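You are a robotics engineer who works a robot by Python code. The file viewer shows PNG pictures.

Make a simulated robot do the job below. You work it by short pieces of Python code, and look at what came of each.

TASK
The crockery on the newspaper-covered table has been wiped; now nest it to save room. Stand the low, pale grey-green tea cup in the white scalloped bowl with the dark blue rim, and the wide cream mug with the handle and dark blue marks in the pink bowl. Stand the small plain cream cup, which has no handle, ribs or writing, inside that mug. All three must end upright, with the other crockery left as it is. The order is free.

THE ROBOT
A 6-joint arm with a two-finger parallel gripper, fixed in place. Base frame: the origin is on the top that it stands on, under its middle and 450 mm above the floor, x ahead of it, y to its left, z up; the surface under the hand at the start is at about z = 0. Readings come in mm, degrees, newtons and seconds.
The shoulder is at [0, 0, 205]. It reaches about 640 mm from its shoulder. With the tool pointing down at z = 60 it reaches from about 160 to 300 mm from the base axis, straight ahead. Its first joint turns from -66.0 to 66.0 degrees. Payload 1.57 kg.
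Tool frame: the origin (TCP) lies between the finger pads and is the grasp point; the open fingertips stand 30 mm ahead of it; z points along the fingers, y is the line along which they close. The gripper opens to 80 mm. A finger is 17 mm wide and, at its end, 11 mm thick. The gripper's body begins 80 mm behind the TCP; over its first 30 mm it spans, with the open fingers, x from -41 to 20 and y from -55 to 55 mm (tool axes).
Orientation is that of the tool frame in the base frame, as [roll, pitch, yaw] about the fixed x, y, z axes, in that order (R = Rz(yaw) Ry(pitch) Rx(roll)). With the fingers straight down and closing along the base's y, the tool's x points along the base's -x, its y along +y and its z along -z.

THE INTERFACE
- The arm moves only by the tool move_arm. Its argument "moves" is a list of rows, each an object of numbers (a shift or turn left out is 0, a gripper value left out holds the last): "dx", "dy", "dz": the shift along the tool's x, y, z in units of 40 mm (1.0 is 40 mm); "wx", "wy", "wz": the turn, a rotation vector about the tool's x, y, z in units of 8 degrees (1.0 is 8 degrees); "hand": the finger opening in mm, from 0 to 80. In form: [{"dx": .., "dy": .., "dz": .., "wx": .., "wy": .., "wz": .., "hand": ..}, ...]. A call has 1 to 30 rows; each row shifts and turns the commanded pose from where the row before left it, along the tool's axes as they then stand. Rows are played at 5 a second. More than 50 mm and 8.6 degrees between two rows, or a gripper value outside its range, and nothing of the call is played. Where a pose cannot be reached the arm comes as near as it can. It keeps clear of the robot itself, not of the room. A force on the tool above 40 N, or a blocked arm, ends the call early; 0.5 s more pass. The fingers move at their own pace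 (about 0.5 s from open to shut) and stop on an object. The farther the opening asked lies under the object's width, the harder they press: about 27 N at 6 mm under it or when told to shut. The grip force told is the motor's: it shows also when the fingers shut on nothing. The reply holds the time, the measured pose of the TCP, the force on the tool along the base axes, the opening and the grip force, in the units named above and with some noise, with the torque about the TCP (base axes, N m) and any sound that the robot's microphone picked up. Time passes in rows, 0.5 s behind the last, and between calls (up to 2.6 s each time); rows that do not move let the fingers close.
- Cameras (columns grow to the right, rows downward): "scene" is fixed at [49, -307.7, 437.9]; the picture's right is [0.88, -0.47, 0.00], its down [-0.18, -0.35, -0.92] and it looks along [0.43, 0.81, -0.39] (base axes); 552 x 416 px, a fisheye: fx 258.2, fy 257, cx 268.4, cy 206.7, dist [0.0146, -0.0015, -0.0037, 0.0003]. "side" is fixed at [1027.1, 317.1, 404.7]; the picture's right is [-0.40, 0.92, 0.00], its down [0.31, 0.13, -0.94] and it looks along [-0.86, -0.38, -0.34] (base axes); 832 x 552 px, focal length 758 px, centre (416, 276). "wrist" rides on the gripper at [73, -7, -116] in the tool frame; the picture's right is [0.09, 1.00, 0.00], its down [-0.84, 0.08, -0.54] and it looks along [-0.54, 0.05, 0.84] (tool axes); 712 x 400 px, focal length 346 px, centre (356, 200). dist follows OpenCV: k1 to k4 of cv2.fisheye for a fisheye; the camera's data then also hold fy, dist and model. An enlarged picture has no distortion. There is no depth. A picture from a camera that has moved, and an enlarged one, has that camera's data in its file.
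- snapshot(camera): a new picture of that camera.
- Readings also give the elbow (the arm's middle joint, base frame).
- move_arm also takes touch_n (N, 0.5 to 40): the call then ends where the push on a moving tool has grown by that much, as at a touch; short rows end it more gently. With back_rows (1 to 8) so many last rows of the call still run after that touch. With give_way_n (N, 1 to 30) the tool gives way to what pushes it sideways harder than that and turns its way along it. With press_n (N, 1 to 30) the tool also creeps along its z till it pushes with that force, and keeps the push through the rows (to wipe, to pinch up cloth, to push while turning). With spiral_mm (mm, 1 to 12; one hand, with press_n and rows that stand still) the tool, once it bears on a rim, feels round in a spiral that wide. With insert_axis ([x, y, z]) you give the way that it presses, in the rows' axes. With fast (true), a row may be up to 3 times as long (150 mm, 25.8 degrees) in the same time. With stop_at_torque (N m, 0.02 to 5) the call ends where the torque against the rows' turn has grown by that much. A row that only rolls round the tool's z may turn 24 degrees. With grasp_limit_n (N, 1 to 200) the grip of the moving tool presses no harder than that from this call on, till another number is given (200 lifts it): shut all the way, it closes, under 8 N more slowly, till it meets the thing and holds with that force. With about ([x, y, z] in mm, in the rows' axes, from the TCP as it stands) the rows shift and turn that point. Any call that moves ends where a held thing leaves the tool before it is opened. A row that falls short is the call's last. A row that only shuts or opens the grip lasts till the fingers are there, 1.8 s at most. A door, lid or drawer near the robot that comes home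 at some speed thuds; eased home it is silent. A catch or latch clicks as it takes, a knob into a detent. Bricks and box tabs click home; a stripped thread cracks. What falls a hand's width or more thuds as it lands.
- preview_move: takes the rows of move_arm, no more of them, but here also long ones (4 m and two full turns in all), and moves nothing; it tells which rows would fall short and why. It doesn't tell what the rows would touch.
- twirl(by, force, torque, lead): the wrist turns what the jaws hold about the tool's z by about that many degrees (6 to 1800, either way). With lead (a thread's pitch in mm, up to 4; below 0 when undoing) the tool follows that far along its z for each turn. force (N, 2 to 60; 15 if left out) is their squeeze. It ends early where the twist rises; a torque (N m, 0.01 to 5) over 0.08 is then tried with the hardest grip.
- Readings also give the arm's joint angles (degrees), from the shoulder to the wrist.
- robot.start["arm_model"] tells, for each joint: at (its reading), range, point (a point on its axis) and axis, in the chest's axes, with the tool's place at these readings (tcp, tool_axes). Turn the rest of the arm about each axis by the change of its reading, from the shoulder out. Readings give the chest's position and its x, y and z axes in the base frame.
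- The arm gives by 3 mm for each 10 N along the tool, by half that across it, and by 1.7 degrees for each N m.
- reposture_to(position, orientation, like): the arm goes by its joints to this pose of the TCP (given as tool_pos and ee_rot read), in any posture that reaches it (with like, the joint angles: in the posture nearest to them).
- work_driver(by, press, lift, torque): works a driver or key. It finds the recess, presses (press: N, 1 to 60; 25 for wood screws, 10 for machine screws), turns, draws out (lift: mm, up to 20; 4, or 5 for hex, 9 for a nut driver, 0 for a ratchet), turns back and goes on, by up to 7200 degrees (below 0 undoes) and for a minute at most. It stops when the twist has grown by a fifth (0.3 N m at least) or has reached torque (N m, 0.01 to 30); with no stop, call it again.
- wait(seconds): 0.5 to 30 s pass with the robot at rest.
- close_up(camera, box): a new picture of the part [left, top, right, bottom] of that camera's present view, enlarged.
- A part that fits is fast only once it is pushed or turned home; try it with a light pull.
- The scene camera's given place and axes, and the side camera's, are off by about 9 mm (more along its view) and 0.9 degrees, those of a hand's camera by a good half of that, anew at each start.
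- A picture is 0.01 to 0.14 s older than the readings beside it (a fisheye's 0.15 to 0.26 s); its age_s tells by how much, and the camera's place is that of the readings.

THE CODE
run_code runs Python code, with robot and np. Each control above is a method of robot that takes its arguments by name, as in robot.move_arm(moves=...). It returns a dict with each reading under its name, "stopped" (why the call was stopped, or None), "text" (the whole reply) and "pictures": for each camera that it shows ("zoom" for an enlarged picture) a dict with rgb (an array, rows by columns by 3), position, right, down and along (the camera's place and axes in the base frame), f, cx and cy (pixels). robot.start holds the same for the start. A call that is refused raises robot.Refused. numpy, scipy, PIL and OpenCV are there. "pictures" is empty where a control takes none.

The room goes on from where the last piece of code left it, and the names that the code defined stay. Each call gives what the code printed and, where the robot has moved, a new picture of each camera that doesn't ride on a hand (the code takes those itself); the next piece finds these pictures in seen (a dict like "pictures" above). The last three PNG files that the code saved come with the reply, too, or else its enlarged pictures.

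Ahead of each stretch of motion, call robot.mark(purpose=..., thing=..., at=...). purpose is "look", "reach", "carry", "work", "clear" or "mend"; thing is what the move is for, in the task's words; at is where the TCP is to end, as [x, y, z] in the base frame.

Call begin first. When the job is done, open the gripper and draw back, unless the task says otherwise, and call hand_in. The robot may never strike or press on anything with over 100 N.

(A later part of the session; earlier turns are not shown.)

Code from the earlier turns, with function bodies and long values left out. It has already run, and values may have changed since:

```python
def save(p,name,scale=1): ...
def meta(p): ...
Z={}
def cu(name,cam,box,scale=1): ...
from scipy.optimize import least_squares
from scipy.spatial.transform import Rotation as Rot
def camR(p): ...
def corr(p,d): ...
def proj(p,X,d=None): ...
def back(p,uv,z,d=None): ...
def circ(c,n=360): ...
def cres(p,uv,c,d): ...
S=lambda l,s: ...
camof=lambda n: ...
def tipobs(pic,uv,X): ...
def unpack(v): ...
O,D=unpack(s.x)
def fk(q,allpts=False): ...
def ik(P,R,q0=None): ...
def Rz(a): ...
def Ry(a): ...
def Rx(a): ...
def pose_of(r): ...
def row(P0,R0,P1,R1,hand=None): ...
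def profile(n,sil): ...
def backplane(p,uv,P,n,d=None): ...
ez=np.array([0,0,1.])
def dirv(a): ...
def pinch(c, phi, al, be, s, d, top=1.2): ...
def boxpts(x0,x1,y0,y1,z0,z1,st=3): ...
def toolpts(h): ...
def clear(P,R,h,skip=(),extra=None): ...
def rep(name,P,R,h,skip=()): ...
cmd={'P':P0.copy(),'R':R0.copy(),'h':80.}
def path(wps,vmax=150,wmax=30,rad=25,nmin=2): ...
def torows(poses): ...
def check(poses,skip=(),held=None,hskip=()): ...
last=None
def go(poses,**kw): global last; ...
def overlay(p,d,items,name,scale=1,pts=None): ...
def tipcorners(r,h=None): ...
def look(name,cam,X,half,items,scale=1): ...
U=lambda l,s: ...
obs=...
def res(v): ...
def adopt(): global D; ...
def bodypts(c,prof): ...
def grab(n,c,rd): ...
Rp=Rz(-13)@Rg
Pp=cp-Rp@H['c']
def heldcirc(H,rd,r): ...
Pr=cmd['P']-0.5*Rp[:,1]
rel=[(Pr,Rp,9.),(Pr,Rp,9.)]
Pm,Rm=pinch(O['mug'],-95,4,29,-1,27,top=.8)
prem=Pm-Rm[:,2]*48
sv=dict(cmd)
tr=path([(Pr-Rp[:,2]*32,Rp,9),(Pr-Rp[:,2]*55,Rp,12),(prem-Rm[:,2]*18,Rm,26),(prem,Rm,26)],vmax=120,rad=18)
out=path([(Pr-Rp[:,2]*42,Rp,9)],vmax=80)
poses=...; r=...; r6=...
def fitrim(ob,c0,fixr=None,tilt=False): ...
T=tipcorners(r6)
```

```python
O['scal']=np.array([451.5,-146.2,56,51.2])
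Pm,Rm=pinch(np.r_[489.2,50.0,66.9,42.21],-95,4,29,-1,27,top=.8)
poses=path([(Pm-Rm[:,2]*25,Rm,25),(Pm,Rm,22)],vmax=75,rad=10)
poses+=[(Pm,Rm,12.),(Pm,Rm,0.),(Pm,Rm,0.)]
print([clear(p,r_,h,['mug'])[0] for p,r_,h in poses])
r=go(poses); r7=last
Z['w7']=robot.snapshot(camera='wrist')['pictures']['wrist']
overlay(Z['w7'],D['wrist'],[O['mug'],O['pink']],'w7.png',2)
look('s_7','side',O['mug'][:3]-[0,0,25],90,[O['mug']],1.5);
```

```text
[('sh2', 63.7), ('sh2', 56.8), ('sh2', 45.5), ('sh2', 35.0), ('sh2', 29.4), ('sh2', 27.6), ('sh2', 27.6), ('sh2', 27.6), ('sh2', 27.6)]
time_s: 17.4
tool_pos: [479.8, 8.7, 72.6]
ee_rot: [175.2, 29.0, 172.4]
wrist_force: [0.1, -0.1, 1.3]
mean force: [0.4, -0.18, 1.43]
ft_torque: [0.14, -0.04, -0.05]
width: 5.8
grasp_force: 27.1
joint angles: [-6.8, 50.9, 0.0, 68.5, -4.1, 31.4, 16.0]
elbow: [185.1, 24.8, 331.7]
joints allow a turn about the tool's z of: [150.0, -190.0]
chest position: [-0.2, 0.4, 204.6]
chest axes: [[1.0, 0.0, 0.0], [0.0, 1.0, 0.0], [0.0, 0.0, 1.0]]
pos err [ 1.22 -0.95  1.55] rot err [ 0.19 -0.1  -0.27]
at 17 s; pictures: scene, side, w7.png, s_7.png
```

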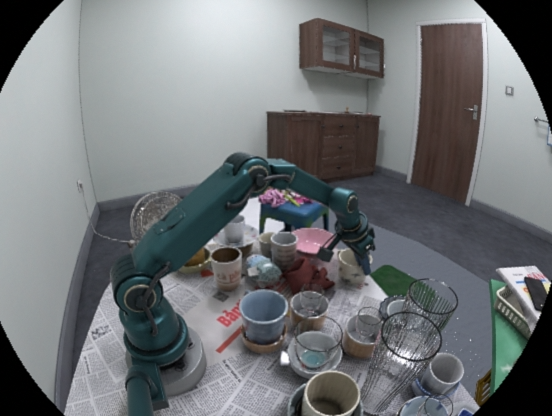

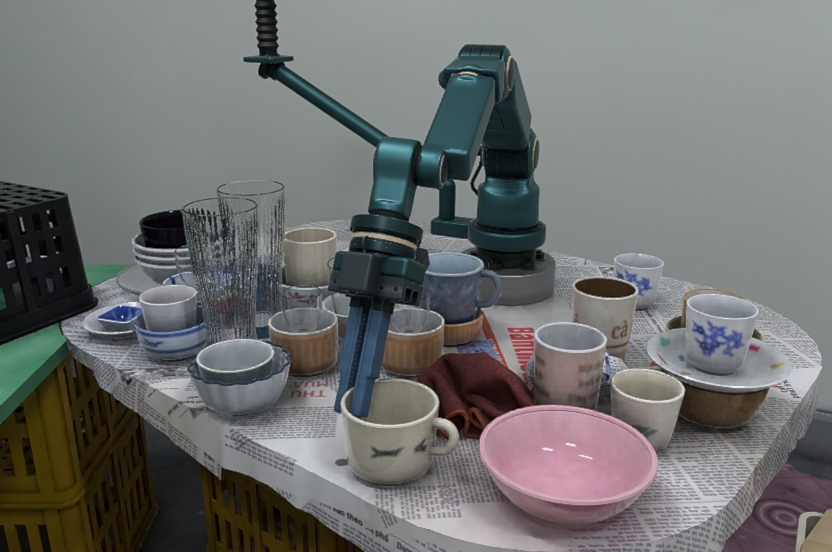

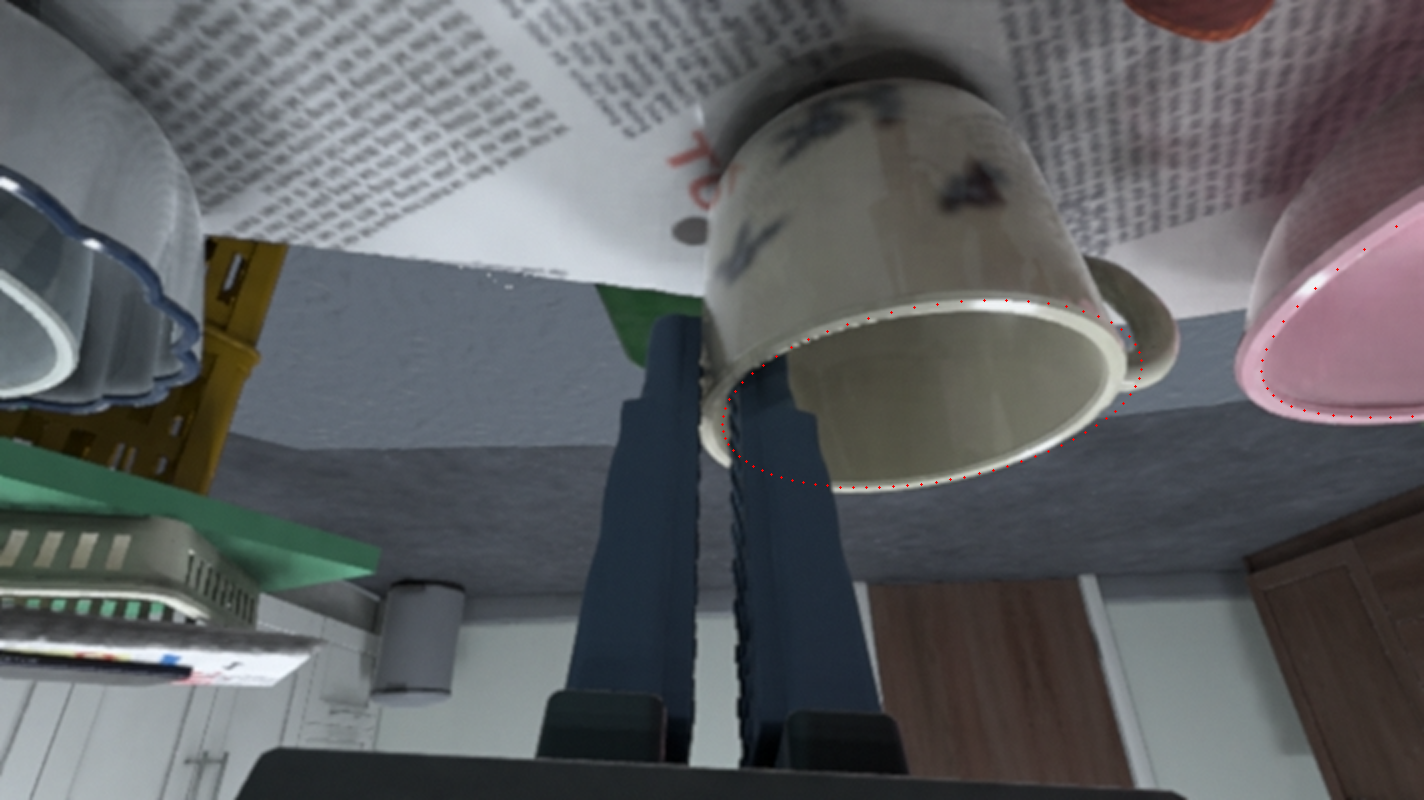

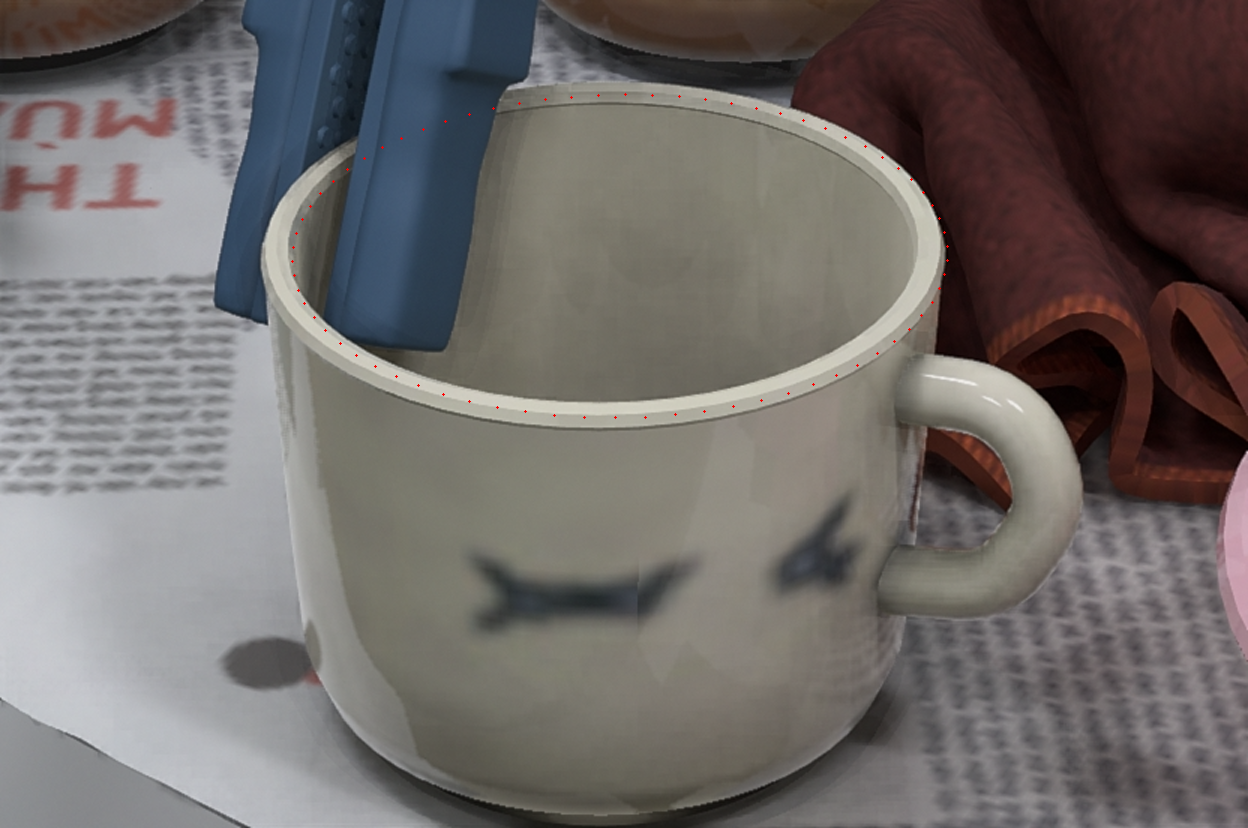

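```python
cm2,_=fitrim([('s_7',U([(276,250),(305,185),(350,152),(520,100),(620,93),(760,110),(880,163),(931,250),(880,335),(760,392),(600,415),(430,393),(310,322)],1.5)),
 ('w7',U([(712,425),(735,382),(830,328),(960,302),(1060,312),(1112,350),(1105,405),(1020,460),(880,488)],2))],O['mug'],fixr=42.21)
Hm=grab('mug',np.r_[cm2[:2],66.75],r7)
hp=np.array([np.r_[cm2[:2],0]+dirv(91)*a+[0,0,z] for a,z in((54,26),(63,33),(66,44),(62,56),(45,24))]); P,R=pose_of(r7); Hm['pts']=np.r_[Hm['pts'],(hp-P)@R]
Rq=Rz(18)@Rm; cq=np.array([468.9,202.6,66.75+6]); Pq=cq-Rq@Hm['c']; print(Pq)
mugold=O.pop('mug')
poses=path([(Pm+[-2,0,70],Rm,0),(Pq+[0,0,64],Rq,0),(Pq+[0,0,14],Rq,0)],vmax=110,rad=26)
check(poses,['pink'],Hm['pts'])
```

```text
centre [489.58  48.12  66.9 ] r 42.21 tilt deg [0. 0.] rms 0.48
[471.98 162.12  78.75]
[478.  10.  76.] 0 [-7. 50. 68. -4. 32. 16.] 0.0 [('sh2', 32.0), ('or2', 63.6)] [('pink', 17.7), ('scal', 102.8)]
[478.  10.  89.] 0 [-7. 49. 67. -4. 35. 16.] 0.0 [('sh2', 44.4), ('or2', 76.8)] [('pink', 20.6), ('scal', 103.2)]
[477.  10. 111.] 0 [-7. 47. 65. -4. 40. 15.] 0.0 [('sh2', 65.2), ('or2', 98.3)] [('pink', 30.4), ('scal', 104.6)]
[477.  13. 129.] 0 [-7. 45. 62. -3. 44. 15.] 0.0 [('sh2', 83.5), ('scal', 108.0)] [('pink', 42.7), ('tall', 105.3)]
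[476.  24. 139.] 0 [-9. 45. 60. -3. 46. 15.] 0.0 [('sh2', 94.1), ('scal', 122.3)] [('pink', 39.9), ('tall', 97.3)]
[476.  44. 141.] 0 [-11.  45.  59.  -3.  47.  15.] 0.0 [('sh2', 98.3), ('tall', 126.8)] [('pink', 27.8), ('tall', 83.8)]
[475.  65. 142.] 0 [-14.  46.  57.  -3.  48.  15.] 0.0 [('sh2', 102.5), ('tall', 118.9)] [('pink', 20.5), ('tall', 70.2)]
[474.  87. 142.] 0 [-16.  47.  55.  -3.  49.  15.] 0.0 [('tall', 108.2), ('sh2', 108.5)] [('pink', 20.7), ('tall', 58.6)]
[474. 108. 142.] 0 [-19.  48.  52.  -3.  50.  14.] 0.0 [('tall', 97.7), ('sh2', 116.2)] [('pink', 21.0), ('tall', 50.1)]
[473. 130. 142.] 0 [-21.  50.  49.  -3.  52.  14.] 0.0 [('tall', 89.8), ('sh2', 125.4)] [('pink', 21.2), ('tall', 44.5)]
[472. 149. 140.] 0 [-23.  52.  45.  -3.  54.  14.] 0.0 [('tall', 84.2), ('cup', 128.9)] [('pink', 19.0), ('tall', 42.7)]
[472. 160. 130.] 0 [-24.  54.  45.  -3.  52.  14.] 0.0 [('tall', 77.8), ('cup', 119.1)] [('pink', 8.6), ('tall', 42.1)]
[472. 162. 111.] 0 [-25.  55.  49.  -3.  48.  14.] 0.0 [('tall', 62.4), ('cup', 110.1)] [('pink', -10.3), ('tall', 41.3)]
[472. 162.  98.] 0 [-25.  55.  51.  -3.  44.  14.] 0.0 [('tall', 49.4), ('cup', 104.7)] [('pink', -23.5), ('tall', 41.0)]
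[472. 162.  93.] 0 [-25.  56.  52.  -3.  43.  14.] 0.0 [('tall', 44.6), ('cup', 101.7)] [('pink', -28.4), ('tall', 41.0)]
every row is in reach
at 17 s; pictures: scene, side
```

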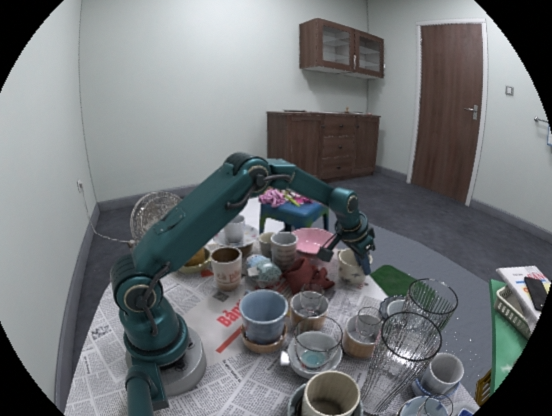

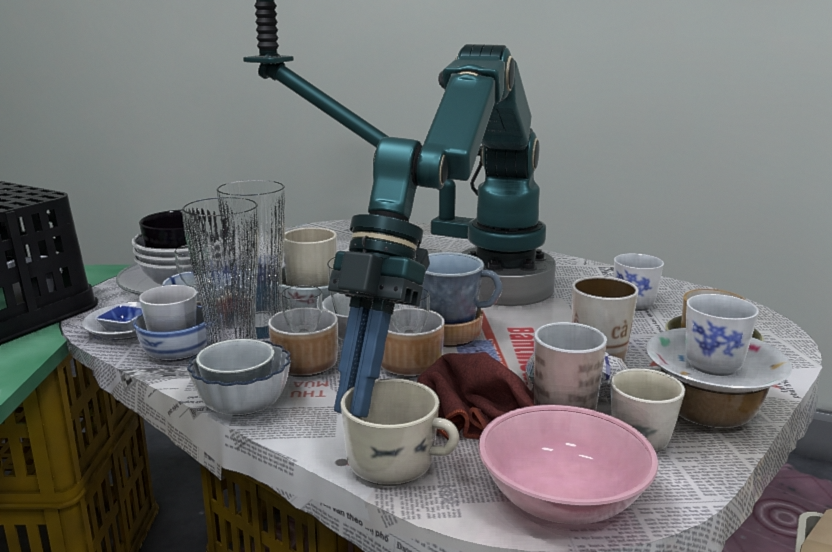

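```python
poses=path([(Pm+[-2,0,70],Rm,0),(Pq+[0,0,64],Rq,0),(Pq+[0,0,17],Rq,0)],vmax=110,rad=26)
robot.mark(purpose='carry',thing='wide cream mug',at=Pq.round(0).tolist())
r=go(poses); r8=last
hc=heldcirc(Hm,r8,42.21)
Z['w8']=robot.snapshot(camera='wrist')['pictures']['wrist']
overlay(Z['w8'],D['wrist'],[hc,O['pink']],'w8.png',2)
look('s_8','side',O['pink'][:3]+[0,0,5],120,[hc,O['pink']],1.5); look('c_8','scene',O['pink'][:3]+[0,0,10],35,[hc,O['pink']],1.5);
```

```text
time_s: 21.0
tool_pos: [473.9, 162.5, 95.4]
ee_rot: [175.7, 28.8, -169.1]
wrist_force: [-0.6, -0.5, -2.8]
ft_torque: [-0.08, 0.02, -0.03]
width: 5.7
grasp_force: 27.4
joint angles: [-24.6, 56.3, 0.0, 50.1, -3.5, 44.7, 14.4]
elbow: [184.9, 85.0, 309.5]
joints allow a turn about the tool's z of: [150.0, -180.0]
chest position: [-0.2, 0.4, 204.6]
chest axes: [[1.0, 0.0, 0.0], [0.0, 1.0, 0.0], [0.0, 0.0, 1.0]]
pos err [ 1.92  0.38 -0.35] rot err [-0.26  0.08 -0.02]
at 21 s; pictures: scene, side, w8.png, s_8.png, c_8.png
```

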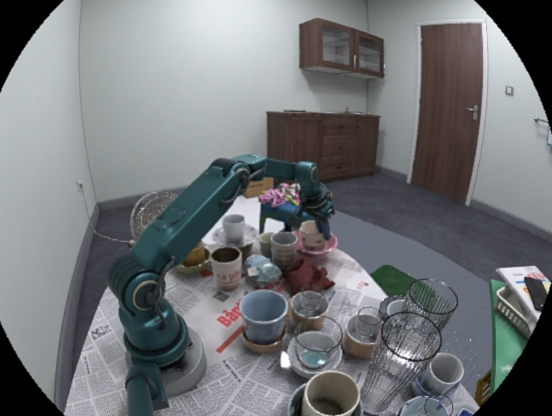

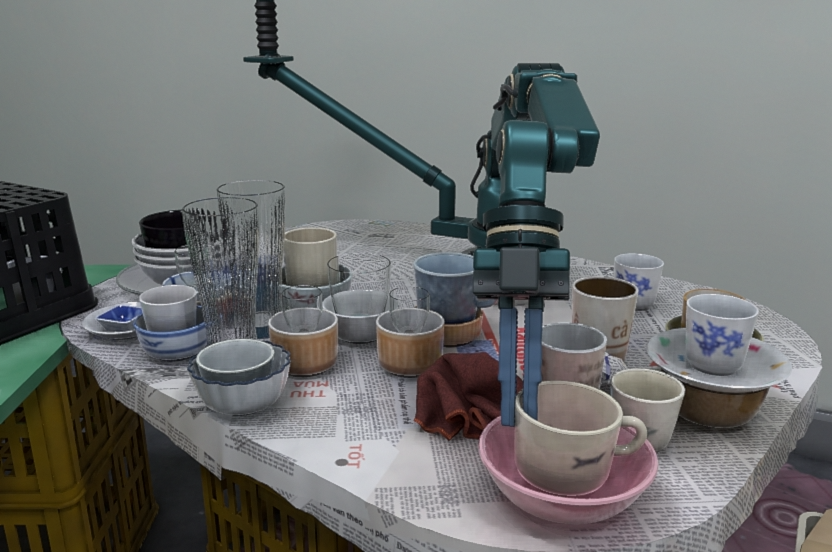

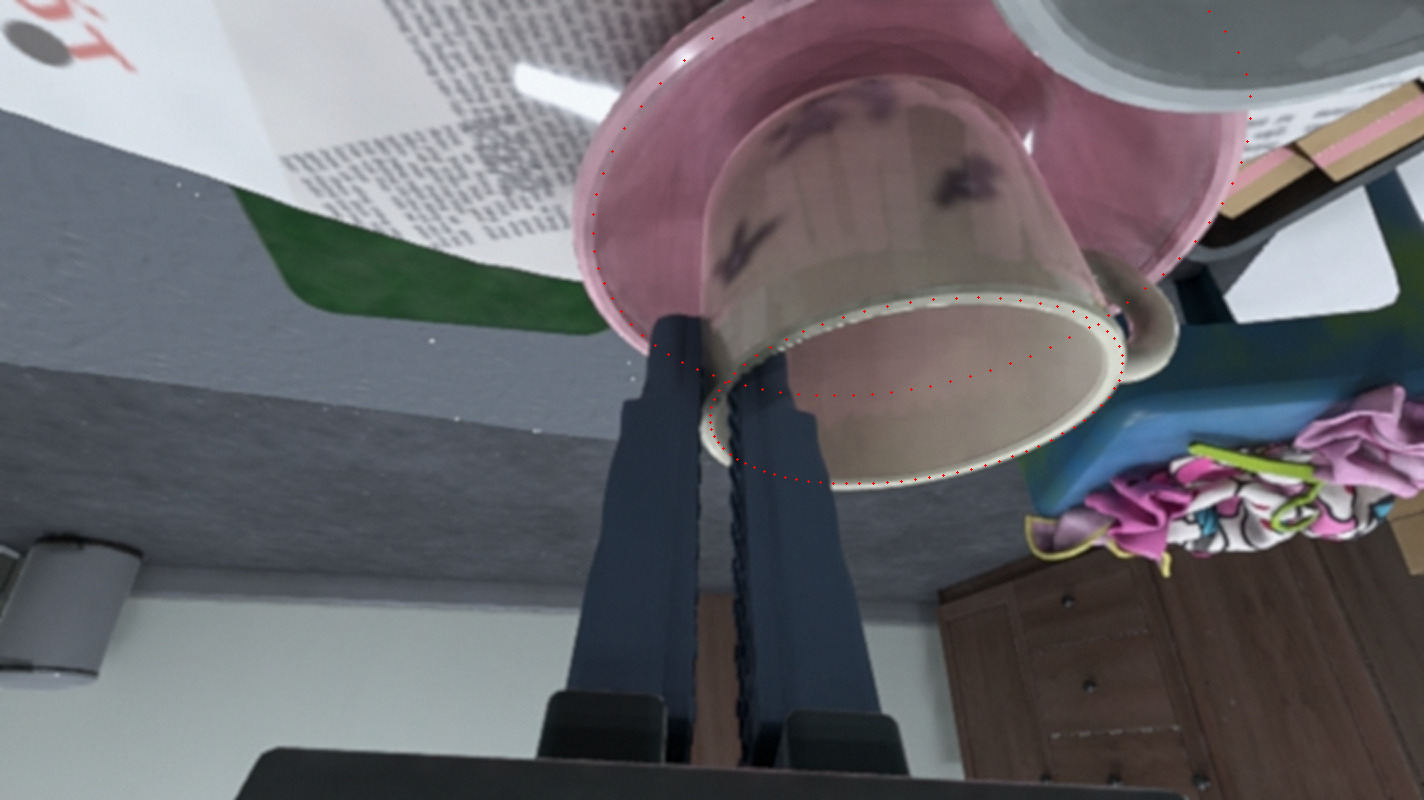

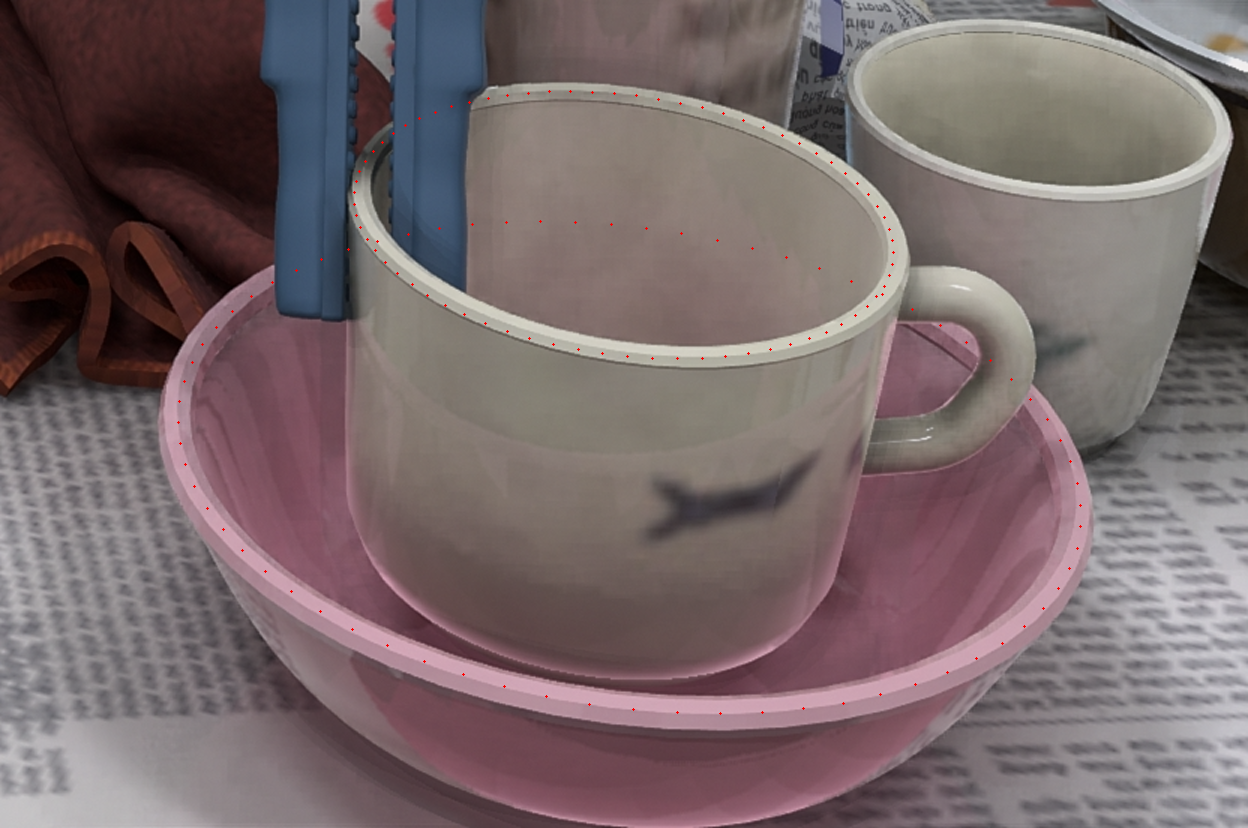

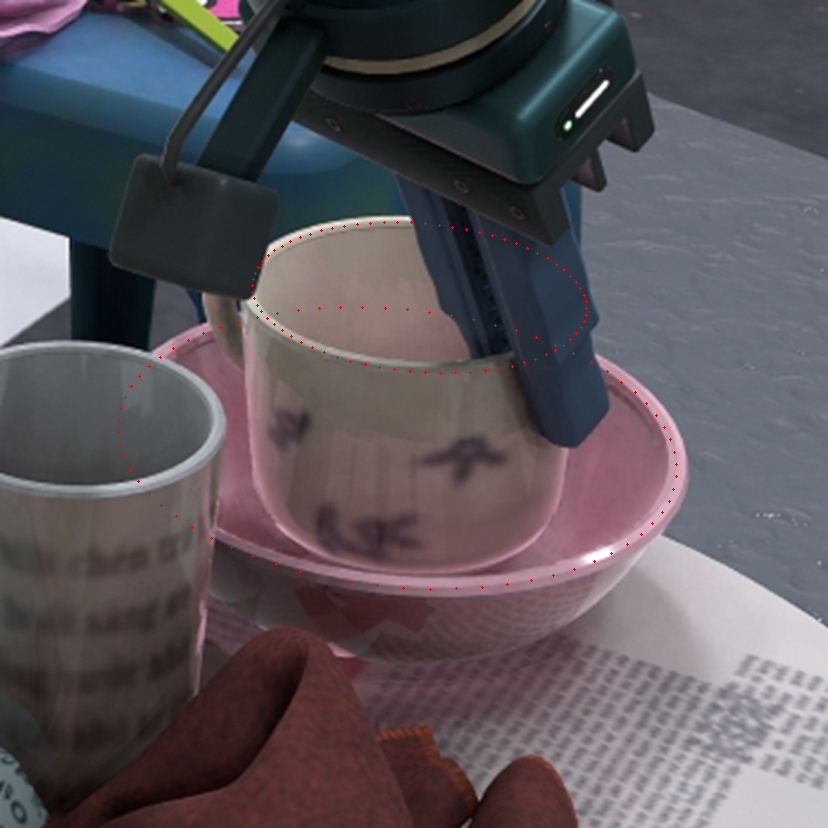

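```python
Pq=Pq+[-1.0,-1.0,0]
poses=[(Pq+[0,0,dz],Rq,0.) for dz in (13,8.5,5,3,1.5,0,-1.3,-2.6,-3.9)]
r=go(poses,touch_n=2.5); r9=last
hc=heldcirc(Hm,r9,42.21)
Z['w9']=robot.snapshot(camera='wrist')['pictures']['wrist']
overlay(Z['w9'],D['wrist'],[hc,O['pink']],'w9.png',1.5)
look('s_9','side',O['pink'][:3]+[0,0,5],120,[hc,O['pink']],1.5);
```

```text
time_s: 22.8
tool_pos: [472.5, 161.0, 81.1]
ee_rot: [175.7, 28.7, -169.1]
wrist_force: [0.1, -0.2, -2.1]
ft_torque: [-0.08, 0.02, 0.01]
width: 5.7
grasp_force: 26.8
joint angles: [-24.5, 56.6, 0.0, 53.4, -3.6, 41.0, 14.6]
elbow: [183.4, 82.0, 308.5]
joints allow a turn about the tool's z of: [150.0, -180.0]
chest position: [-0.2, 0.4, 204.6]
chest axes: [[1.0, 0.0, 0.0], [0.0, 1.0, 0.0], [0.0, 0.0, 1.0]]
stopped in row 6: the force on the tool changed by as much as was asked; the commanded pose now lies on the row's line, as far along as the tool got
pos err [ 1.52 -0.12  6.25] rot err [-0.28  0.17 -0.02]
at 23 s; pictures: scene, side, w9.png, s_9.png
```

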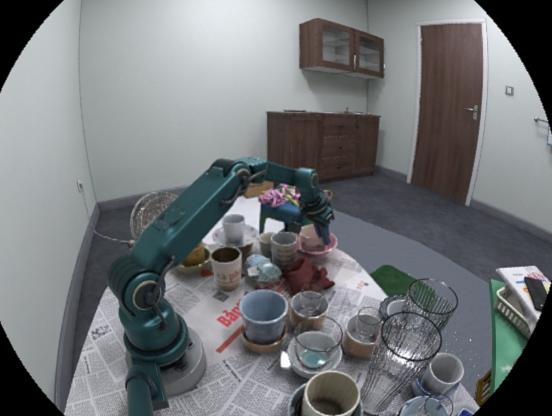

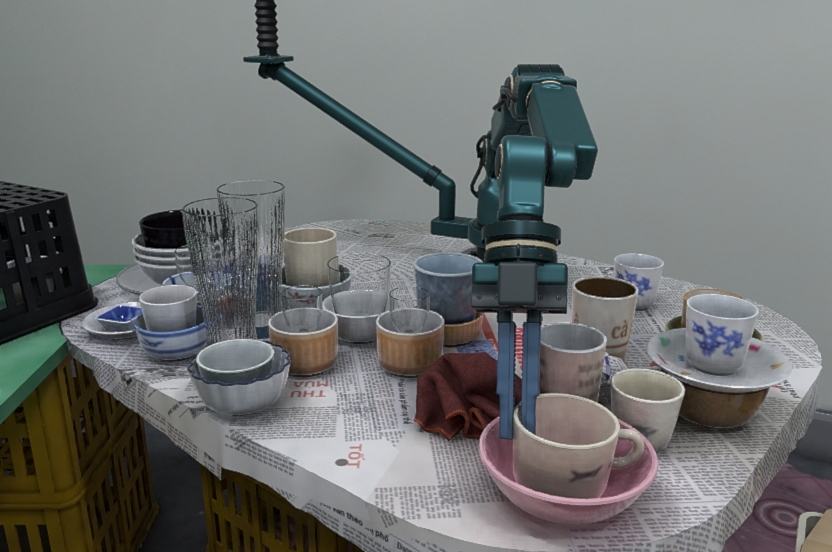

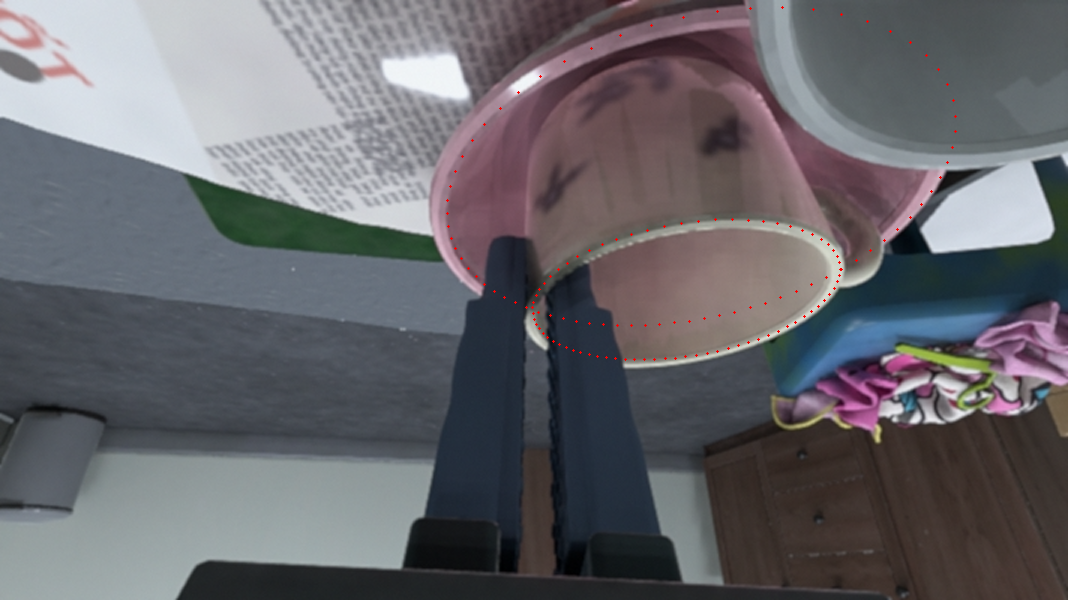

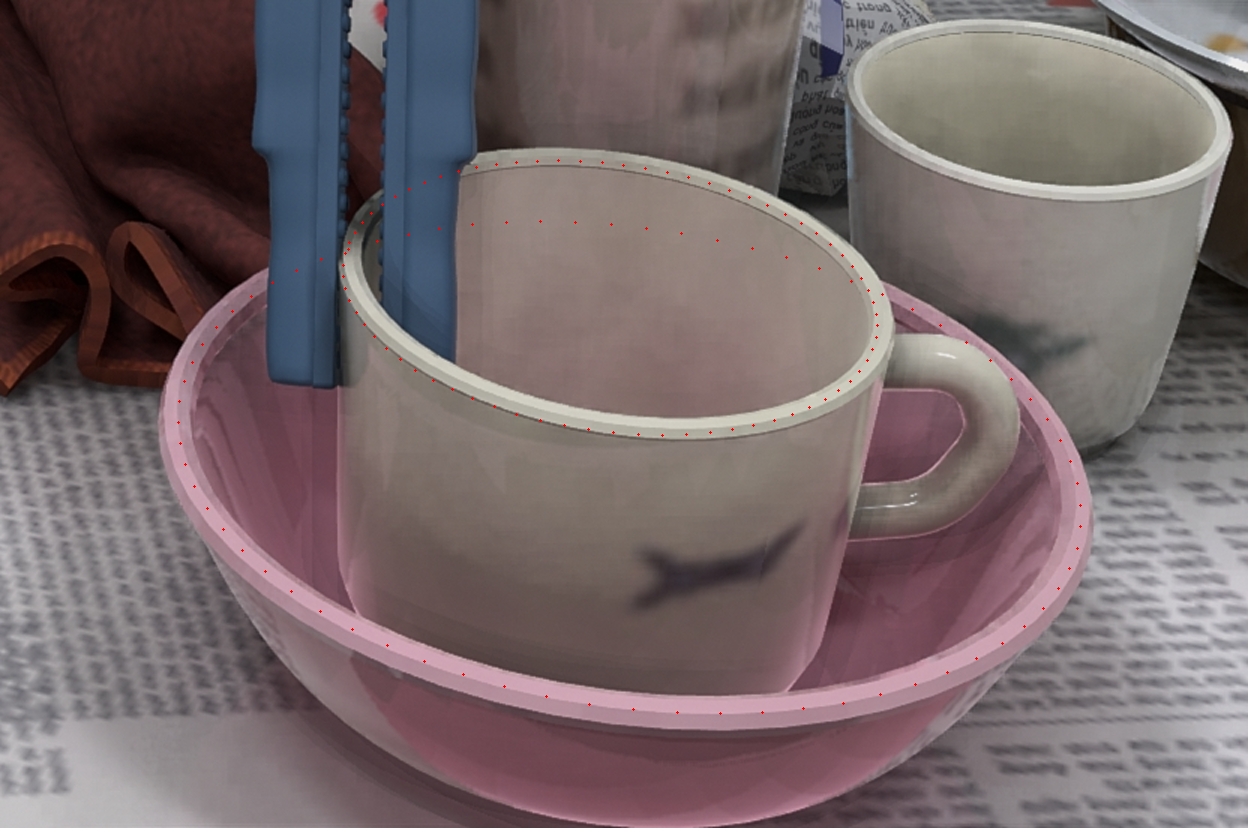

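```python
cmd.update(P=np.array([Pq[0],Pq[1],80.8]),R=Rq.copy(),h=0.)
O['mug']=np.array([469,202,75.3,42.21])
sv=dict(cmd); Pr=cmd['P']+[0,0,-.8]
rel=[(Pr,Rq,0.),(Pr,Rq,16.),(Pr,Rq,16.)]
cmd.update(P=Pr,h=16.); out=path([(Pr-Rq[:,2]*50,Rq,16)],vmax=85)
Pc,Rc=pinch(O['cup'],-18,6.3,26,-1,13.5,top=.8); rep('cup',Pc,Rc,16,['cup'])
prec=Pc-Rc[:,2]*14+[0,0,14]
cmd.update(P=out[-1][0]); 
tr=path([(np.array([410,200,140.]),Rot.from_matrix([Rq,Rc]).mean([.35,.65]).as_matrix(),16),(prec+[0,-3,16],Rc,16),(prec,Rc,16)],vmax=110,wmax=32,rad=16)
cmd.update(sv)
check(rel+out+tr)
```

```text
cup [380.4  233.5   80.74] q [-26.  58.  44.  25.  66. -53.] err 0.0 [('pink', 2.2), ('tall', 8.1), ('mug', 27.7)]
[471. 161.  80.] 0 [-24.  56.  55.  -3.  40.  14.] 0.0 [('mug', -16.6), ('pink', 0.6)] 
[471. 161.  80.] 16 [-24.  56.  55.  -3.  40.  14.] 0.0 [('mug', -24.6), ('pink', 0.1)] 
[471. 161.  80.] 16 [-24.  56.  55.  -3.  40.  14.] 0.0 [('mug', -24.6), ('pink', 0.1)] 
[469. 160.  84.] 16 [-24.  55.  56.  -3.  40.  14.] 0.0 [('mug', -22.0), ('pink', 3.8)] 
[464. 158.  94.] 16 [-25.  52.  59.  -3.  40.  15.] 0.0 [('mug', -12.6), ('pink', 13.8)] 
[455. 155. 110.] 16 [-25.  48.  62.  -3.  41.  15.] 0.0 [('mug', 3.4), ('pink', 30.0)] 
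[450. 153. 120.] 16 [-25.  45.  64.  -3.  41.  15.] 0.0 [('mug', 13.4), ('pink', 39.9)] 
[448. 153. 124.] 16 [-25.  45.  65.  -3.  42.  15.] 0.0 [('mug', 17.1), ('pink', 43.7)] 
[447. 154. 124.] 16 [-25.  44.  65.  -2.  42.  13.] 0.0 [('mug', 17.7), ('pink', 44.2)] 
[443. 159. 126.] 16 [-24.  44.  64.   1.  43.   7.] 0.0 [('mug', 19.0), ('pink', 45.7)] 
[437. 166. 128.] 16 [-24.  44.  62.   5.  45.  -2.] 0.0 [('mug', 20.5), ('tall', 43.2)] 
[432. 173. 131.] 16 [-24.  44.  60.   9.  49. -10.] 0.0 [('mug', 22.2), ('tall', 38.3)] 
[426. 180. 133.] 16 [-23.  45.  57.  12.  52. -17.] 0.0 [('mug', 24.5), ('tall', 34.0)] 
[420. 188. 136.] 16 [-23.  46.  54.  15.  56. -23.] 0.0 [('mug', 26.9), ('tall', 30.8)] 
[414. 195. 138.] 16 [-23.  48.  49.  17.  61. -29.] 0.0 [('tall', 28.7), ('mug', 29.2)] 
[407. 202. 138.] 16 [-23.  49.  46.  19.  65. -35.] 0.0 [('tall', 26.0), ('mug', 29.0)] 
[398. 209. 134.] 16 [-23.  50.  44.  21.  68. -40.] 0.0 [('tall', 22.2), ('mug', 26.5)] 
[389. 217. 129.] 16 [-24.  52.  42.  23.  71. -45.] 0.0 [('tall', 19.9), ('mug', 28.2)] 
[382. 223. 121.] 16 [-24.  54.  41.  24.  72. -49.] 0.0 [('tall', 18.1), ('cup', 26.8)] 
[380. 226. 112.] 16 [-25.  55.  41.  24.  71. -51.] 0.0 [('tall', 16.0), ('cup', 17.7)] 
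[380. 227. 107.] 16 [-25.  55.  42.  24.  70. -51.] 0.0 [('cup', 13.3), ('tall', 14.7)] 
every row is in reach
at 23 s; pictures: scene, side
```

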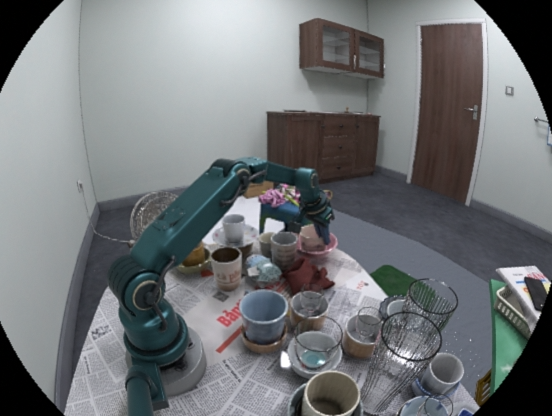

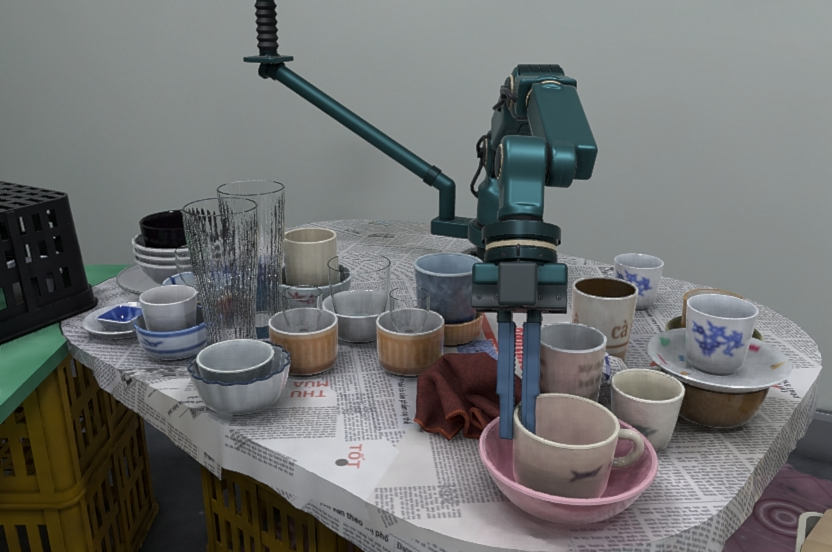

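```python
robot.mark(purpose='clear',thing='wide cream mug',at=out[-1][0].round(0).tolist())
r=go(rel+out); r10=last
Z['w10']=robot.snapshot(camera='wrist')['pictures']['wrist']
overlay(Z['w10'],D['wrist'],[O['mug'],O['pink']],'w10.png',2)
if not r['stopped']:
    robot.mark(purpose='reach',thing='small plain cream cup',at=Pc.round(0).tolist())
    r=go(tr); r11=last
    Z['w11']=robot.snapshot(camera='wrist')['pictures']['wrist']
    overlay(Z['w11'],D['wrist'],[O[k] for k in('mug','pink','cup','tall','sau')],'w11.png',2)
    T=tipcorners(r11)
    look('s_11','side',np.array([410,225,65.]),120,[T,O['mug'],O['pink'],O['cup'],O['tall'],O['sau']],1.5);
```

```text
time_s: 25.0
tool_pos: [448.7, 152.4, 124.3]
ee_rot: [175.7, 28.7, -169.1]
wrist_force: [0.3, 0.1, 0.5]
ft_torque: [0.04, -0.02, 0.01]
width: 16.0
grasp_force: 0.0
joint angles: [-24.7, 44.8, 0.0, 64.3, -3.8, 41.9, 14.9]
elbow: [160.5, 73.0, 349.9]
joints allow a turn about the tool's z of: [150.0, -180.0]
chest position: [-0.2, 0.4, 204.6]
chest axes: [[1.0, 0.0, 0.0], [0.0, 1.0, 0.0], [0.0, 0.0, 1.0]]
pos err [ 0.65 -0.3   0.68] rot err [-0.28  0.17 -0.02]
time_s: 28.0
tool_pos: [380.4, 227.3, 108.1]
ee_rot: [172.9, 25.7, -111.2]
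wrist_force: [-0.2, 0.6, -0.3]
ft_torque: [-0.01, 0.0, 0.0]
width: 16.0
grasp_force: 0.0
joint angles: [-24.8, 55.4, 0.0, 41.1, 24.2, 71.0, -51.2]
elbow: [186.6, 82.6, 314.6]
joints allow a turn about the tool's z of: [220.0, -120.0]
chest position: [-0.2, 0.4, 204.6]
chest axes: [[1.0, 0.0, 0.0], [0.0, 1.0, 0.0], [0.0, 0.0, 1.0]]
pos err [0.58 0.06 0.86] rot err [-0.09  0.13 -0.09]
at 28 s; pictures: scene, side, w10.png, w11.png, s_11.png
```

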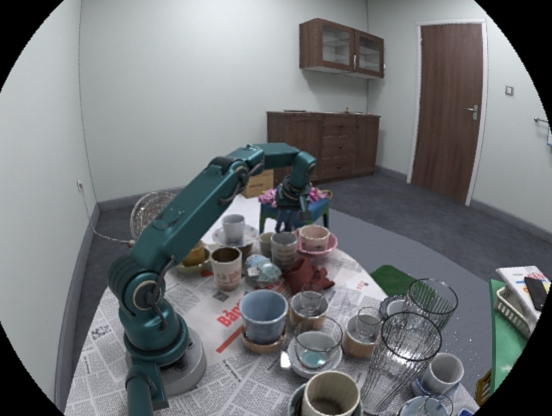

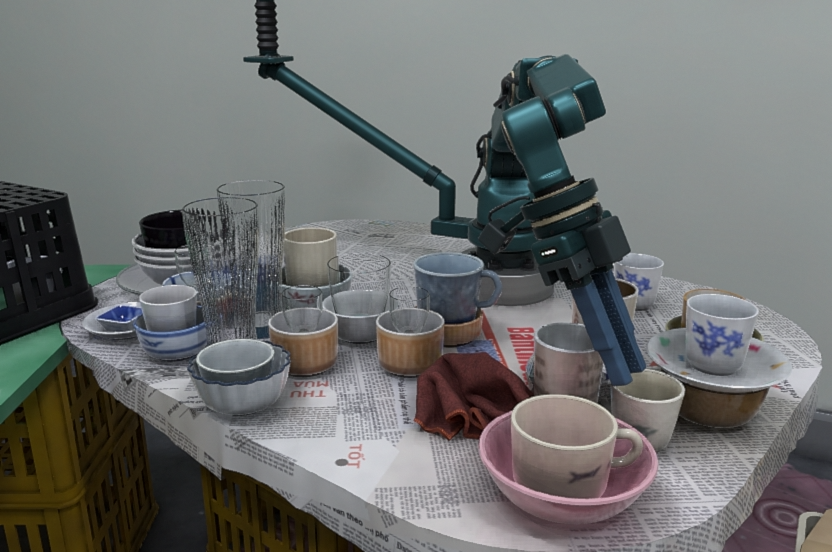

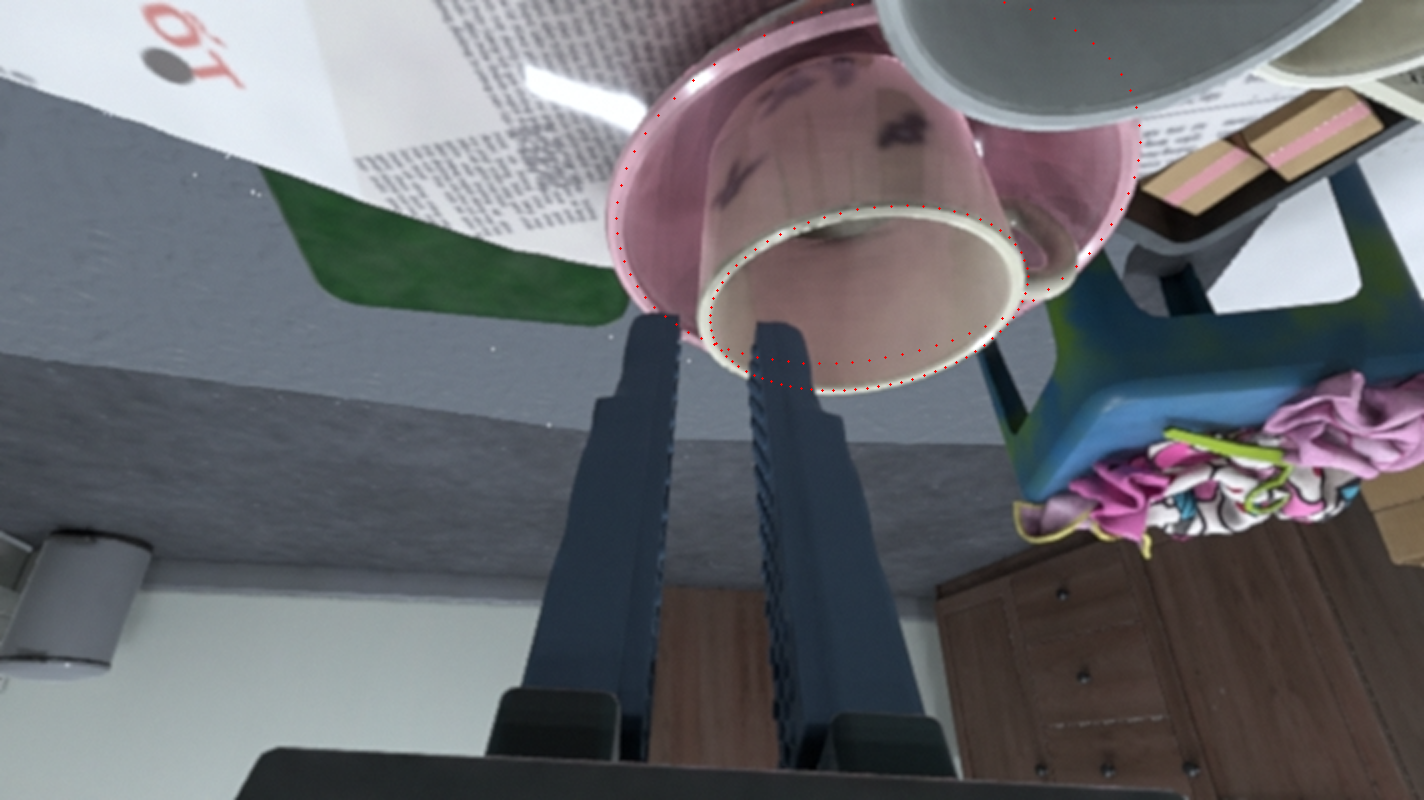

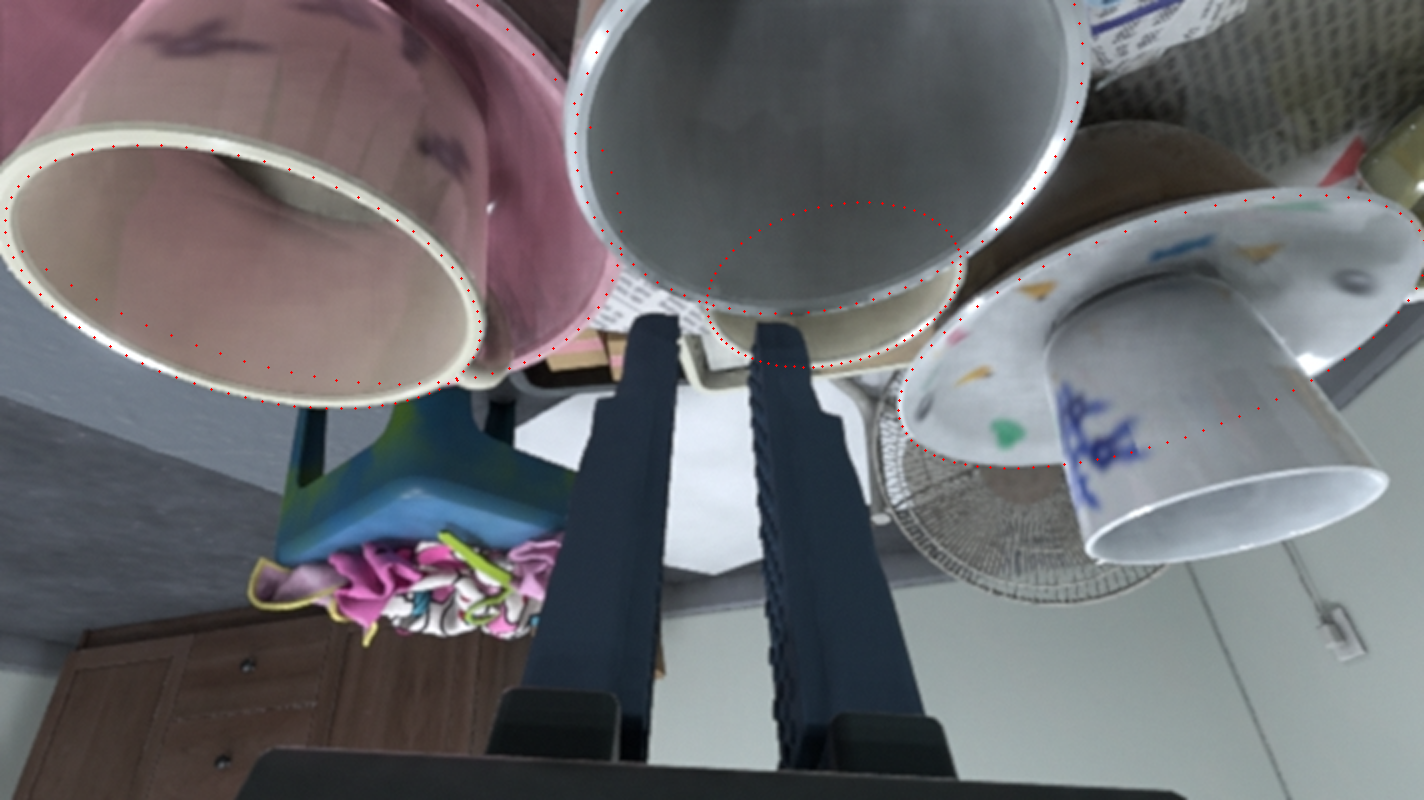

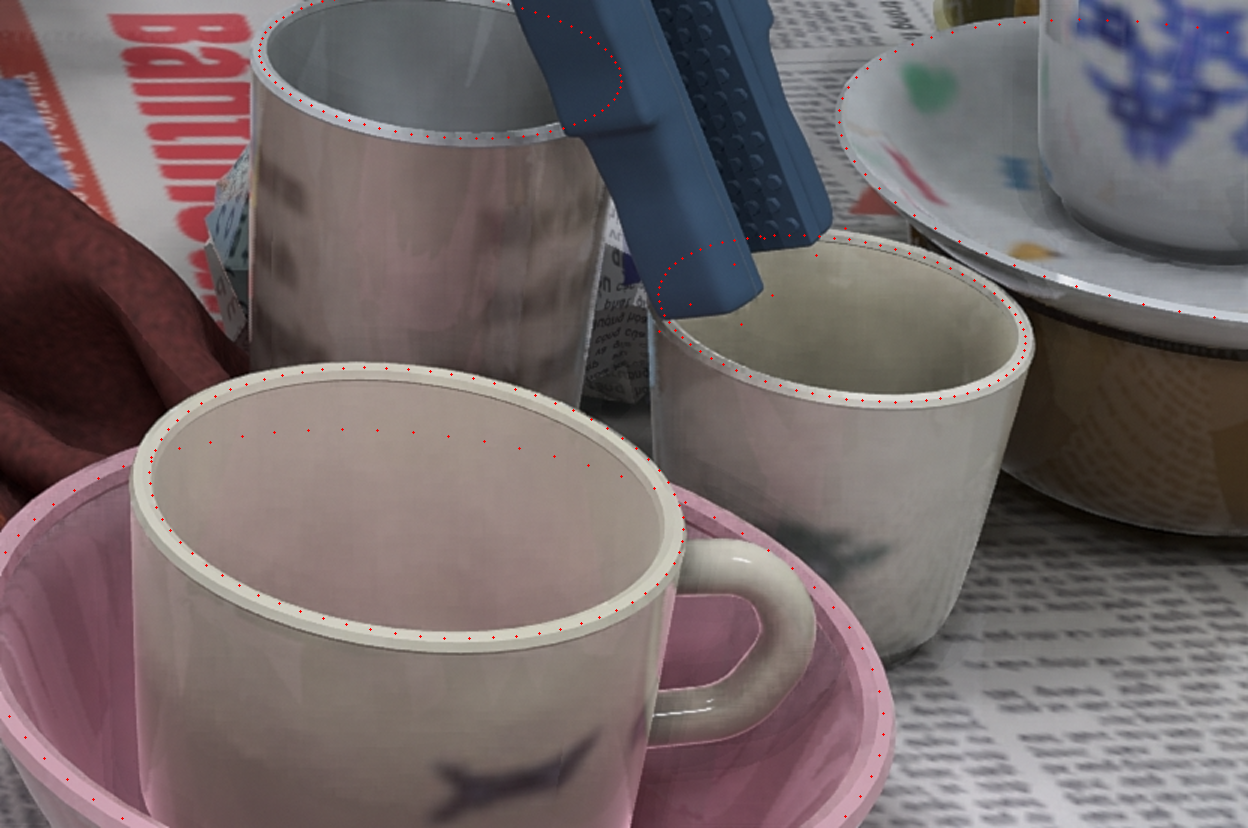

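```python
Pc=Pc+[-.3,0,-.3]
poses=path([(Pc,Rc,13)],vmax=55)
poses+=[(Pc,Rc,0.),(Pc,Rc,0.),(Pc,Rc,0.)]
print([clear(p,r_,h,['cup'])[:2] for p,r_,h in poses])
r=go(poses); r12=last
Z['w12']=robot.snapshot(camera='wrist')['pictures']['wrist']
overlay(Z['w12'],D['wrist'],[O[k] for k in('mug','cup','tall','sau')],'w12.png',2)
look('s_12','side',O['cup'][:3]-[0,0,15],80,[O['cup'],O['tall'],O['sau']],1.5); look('c_12','scene',O['cup'][:3],35,[O['cup'],O['tall'],O['sau'],O['mug']],1.5);
```

```text
[[('tall', 13.9), ('pink', 24.0)], [('tall', 12.3), ('pink', 18.0)], [('pink', 8.5), ('tall', 10.1)], [('pink', 4.1), ('tall', 8.5)], [('pink', 4.0), ('tall', 7.9)], [('tall', 7.9), ('pink', 10.4)], [('tall', 7.9), ('pink', 10.4)], [('tall', 7.9), ('pink', 10.4)]]
time_s: 30.2
tool_pos: [381.4, 233.3, 80.9]
ee_rot: [172.9, 25.8, -111.2]
wrist_force: [0.1, -0.3, 0.2]
mean force: [0.27, 0.5, -0.01]
ft_torque: [0.03, 0.06, -0.05]
width: 4.6
grasp_force: 26.8
joint angles: [-25.6, 57.6, 0.0, 44.4, 25.0, 65.6, -52.8]
elbow: [184.7, 88.8, 306.4]
joints allow a turn about the tool's z of: [220.0, -120.0]
chest position: [-0.2, 0.4, 204.6]
chest axes: [[1.0, 0.0, 0.0], [0.0, 1.0, 0.0], [0.0, 0.0, 1.0]]
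pos err [ 1.3  -0.2   0.46] rot err [ 0.    0.09 -0.09]
at 30 s; pictures: scene, side, w12.png, s_12.png, c_12.png
```

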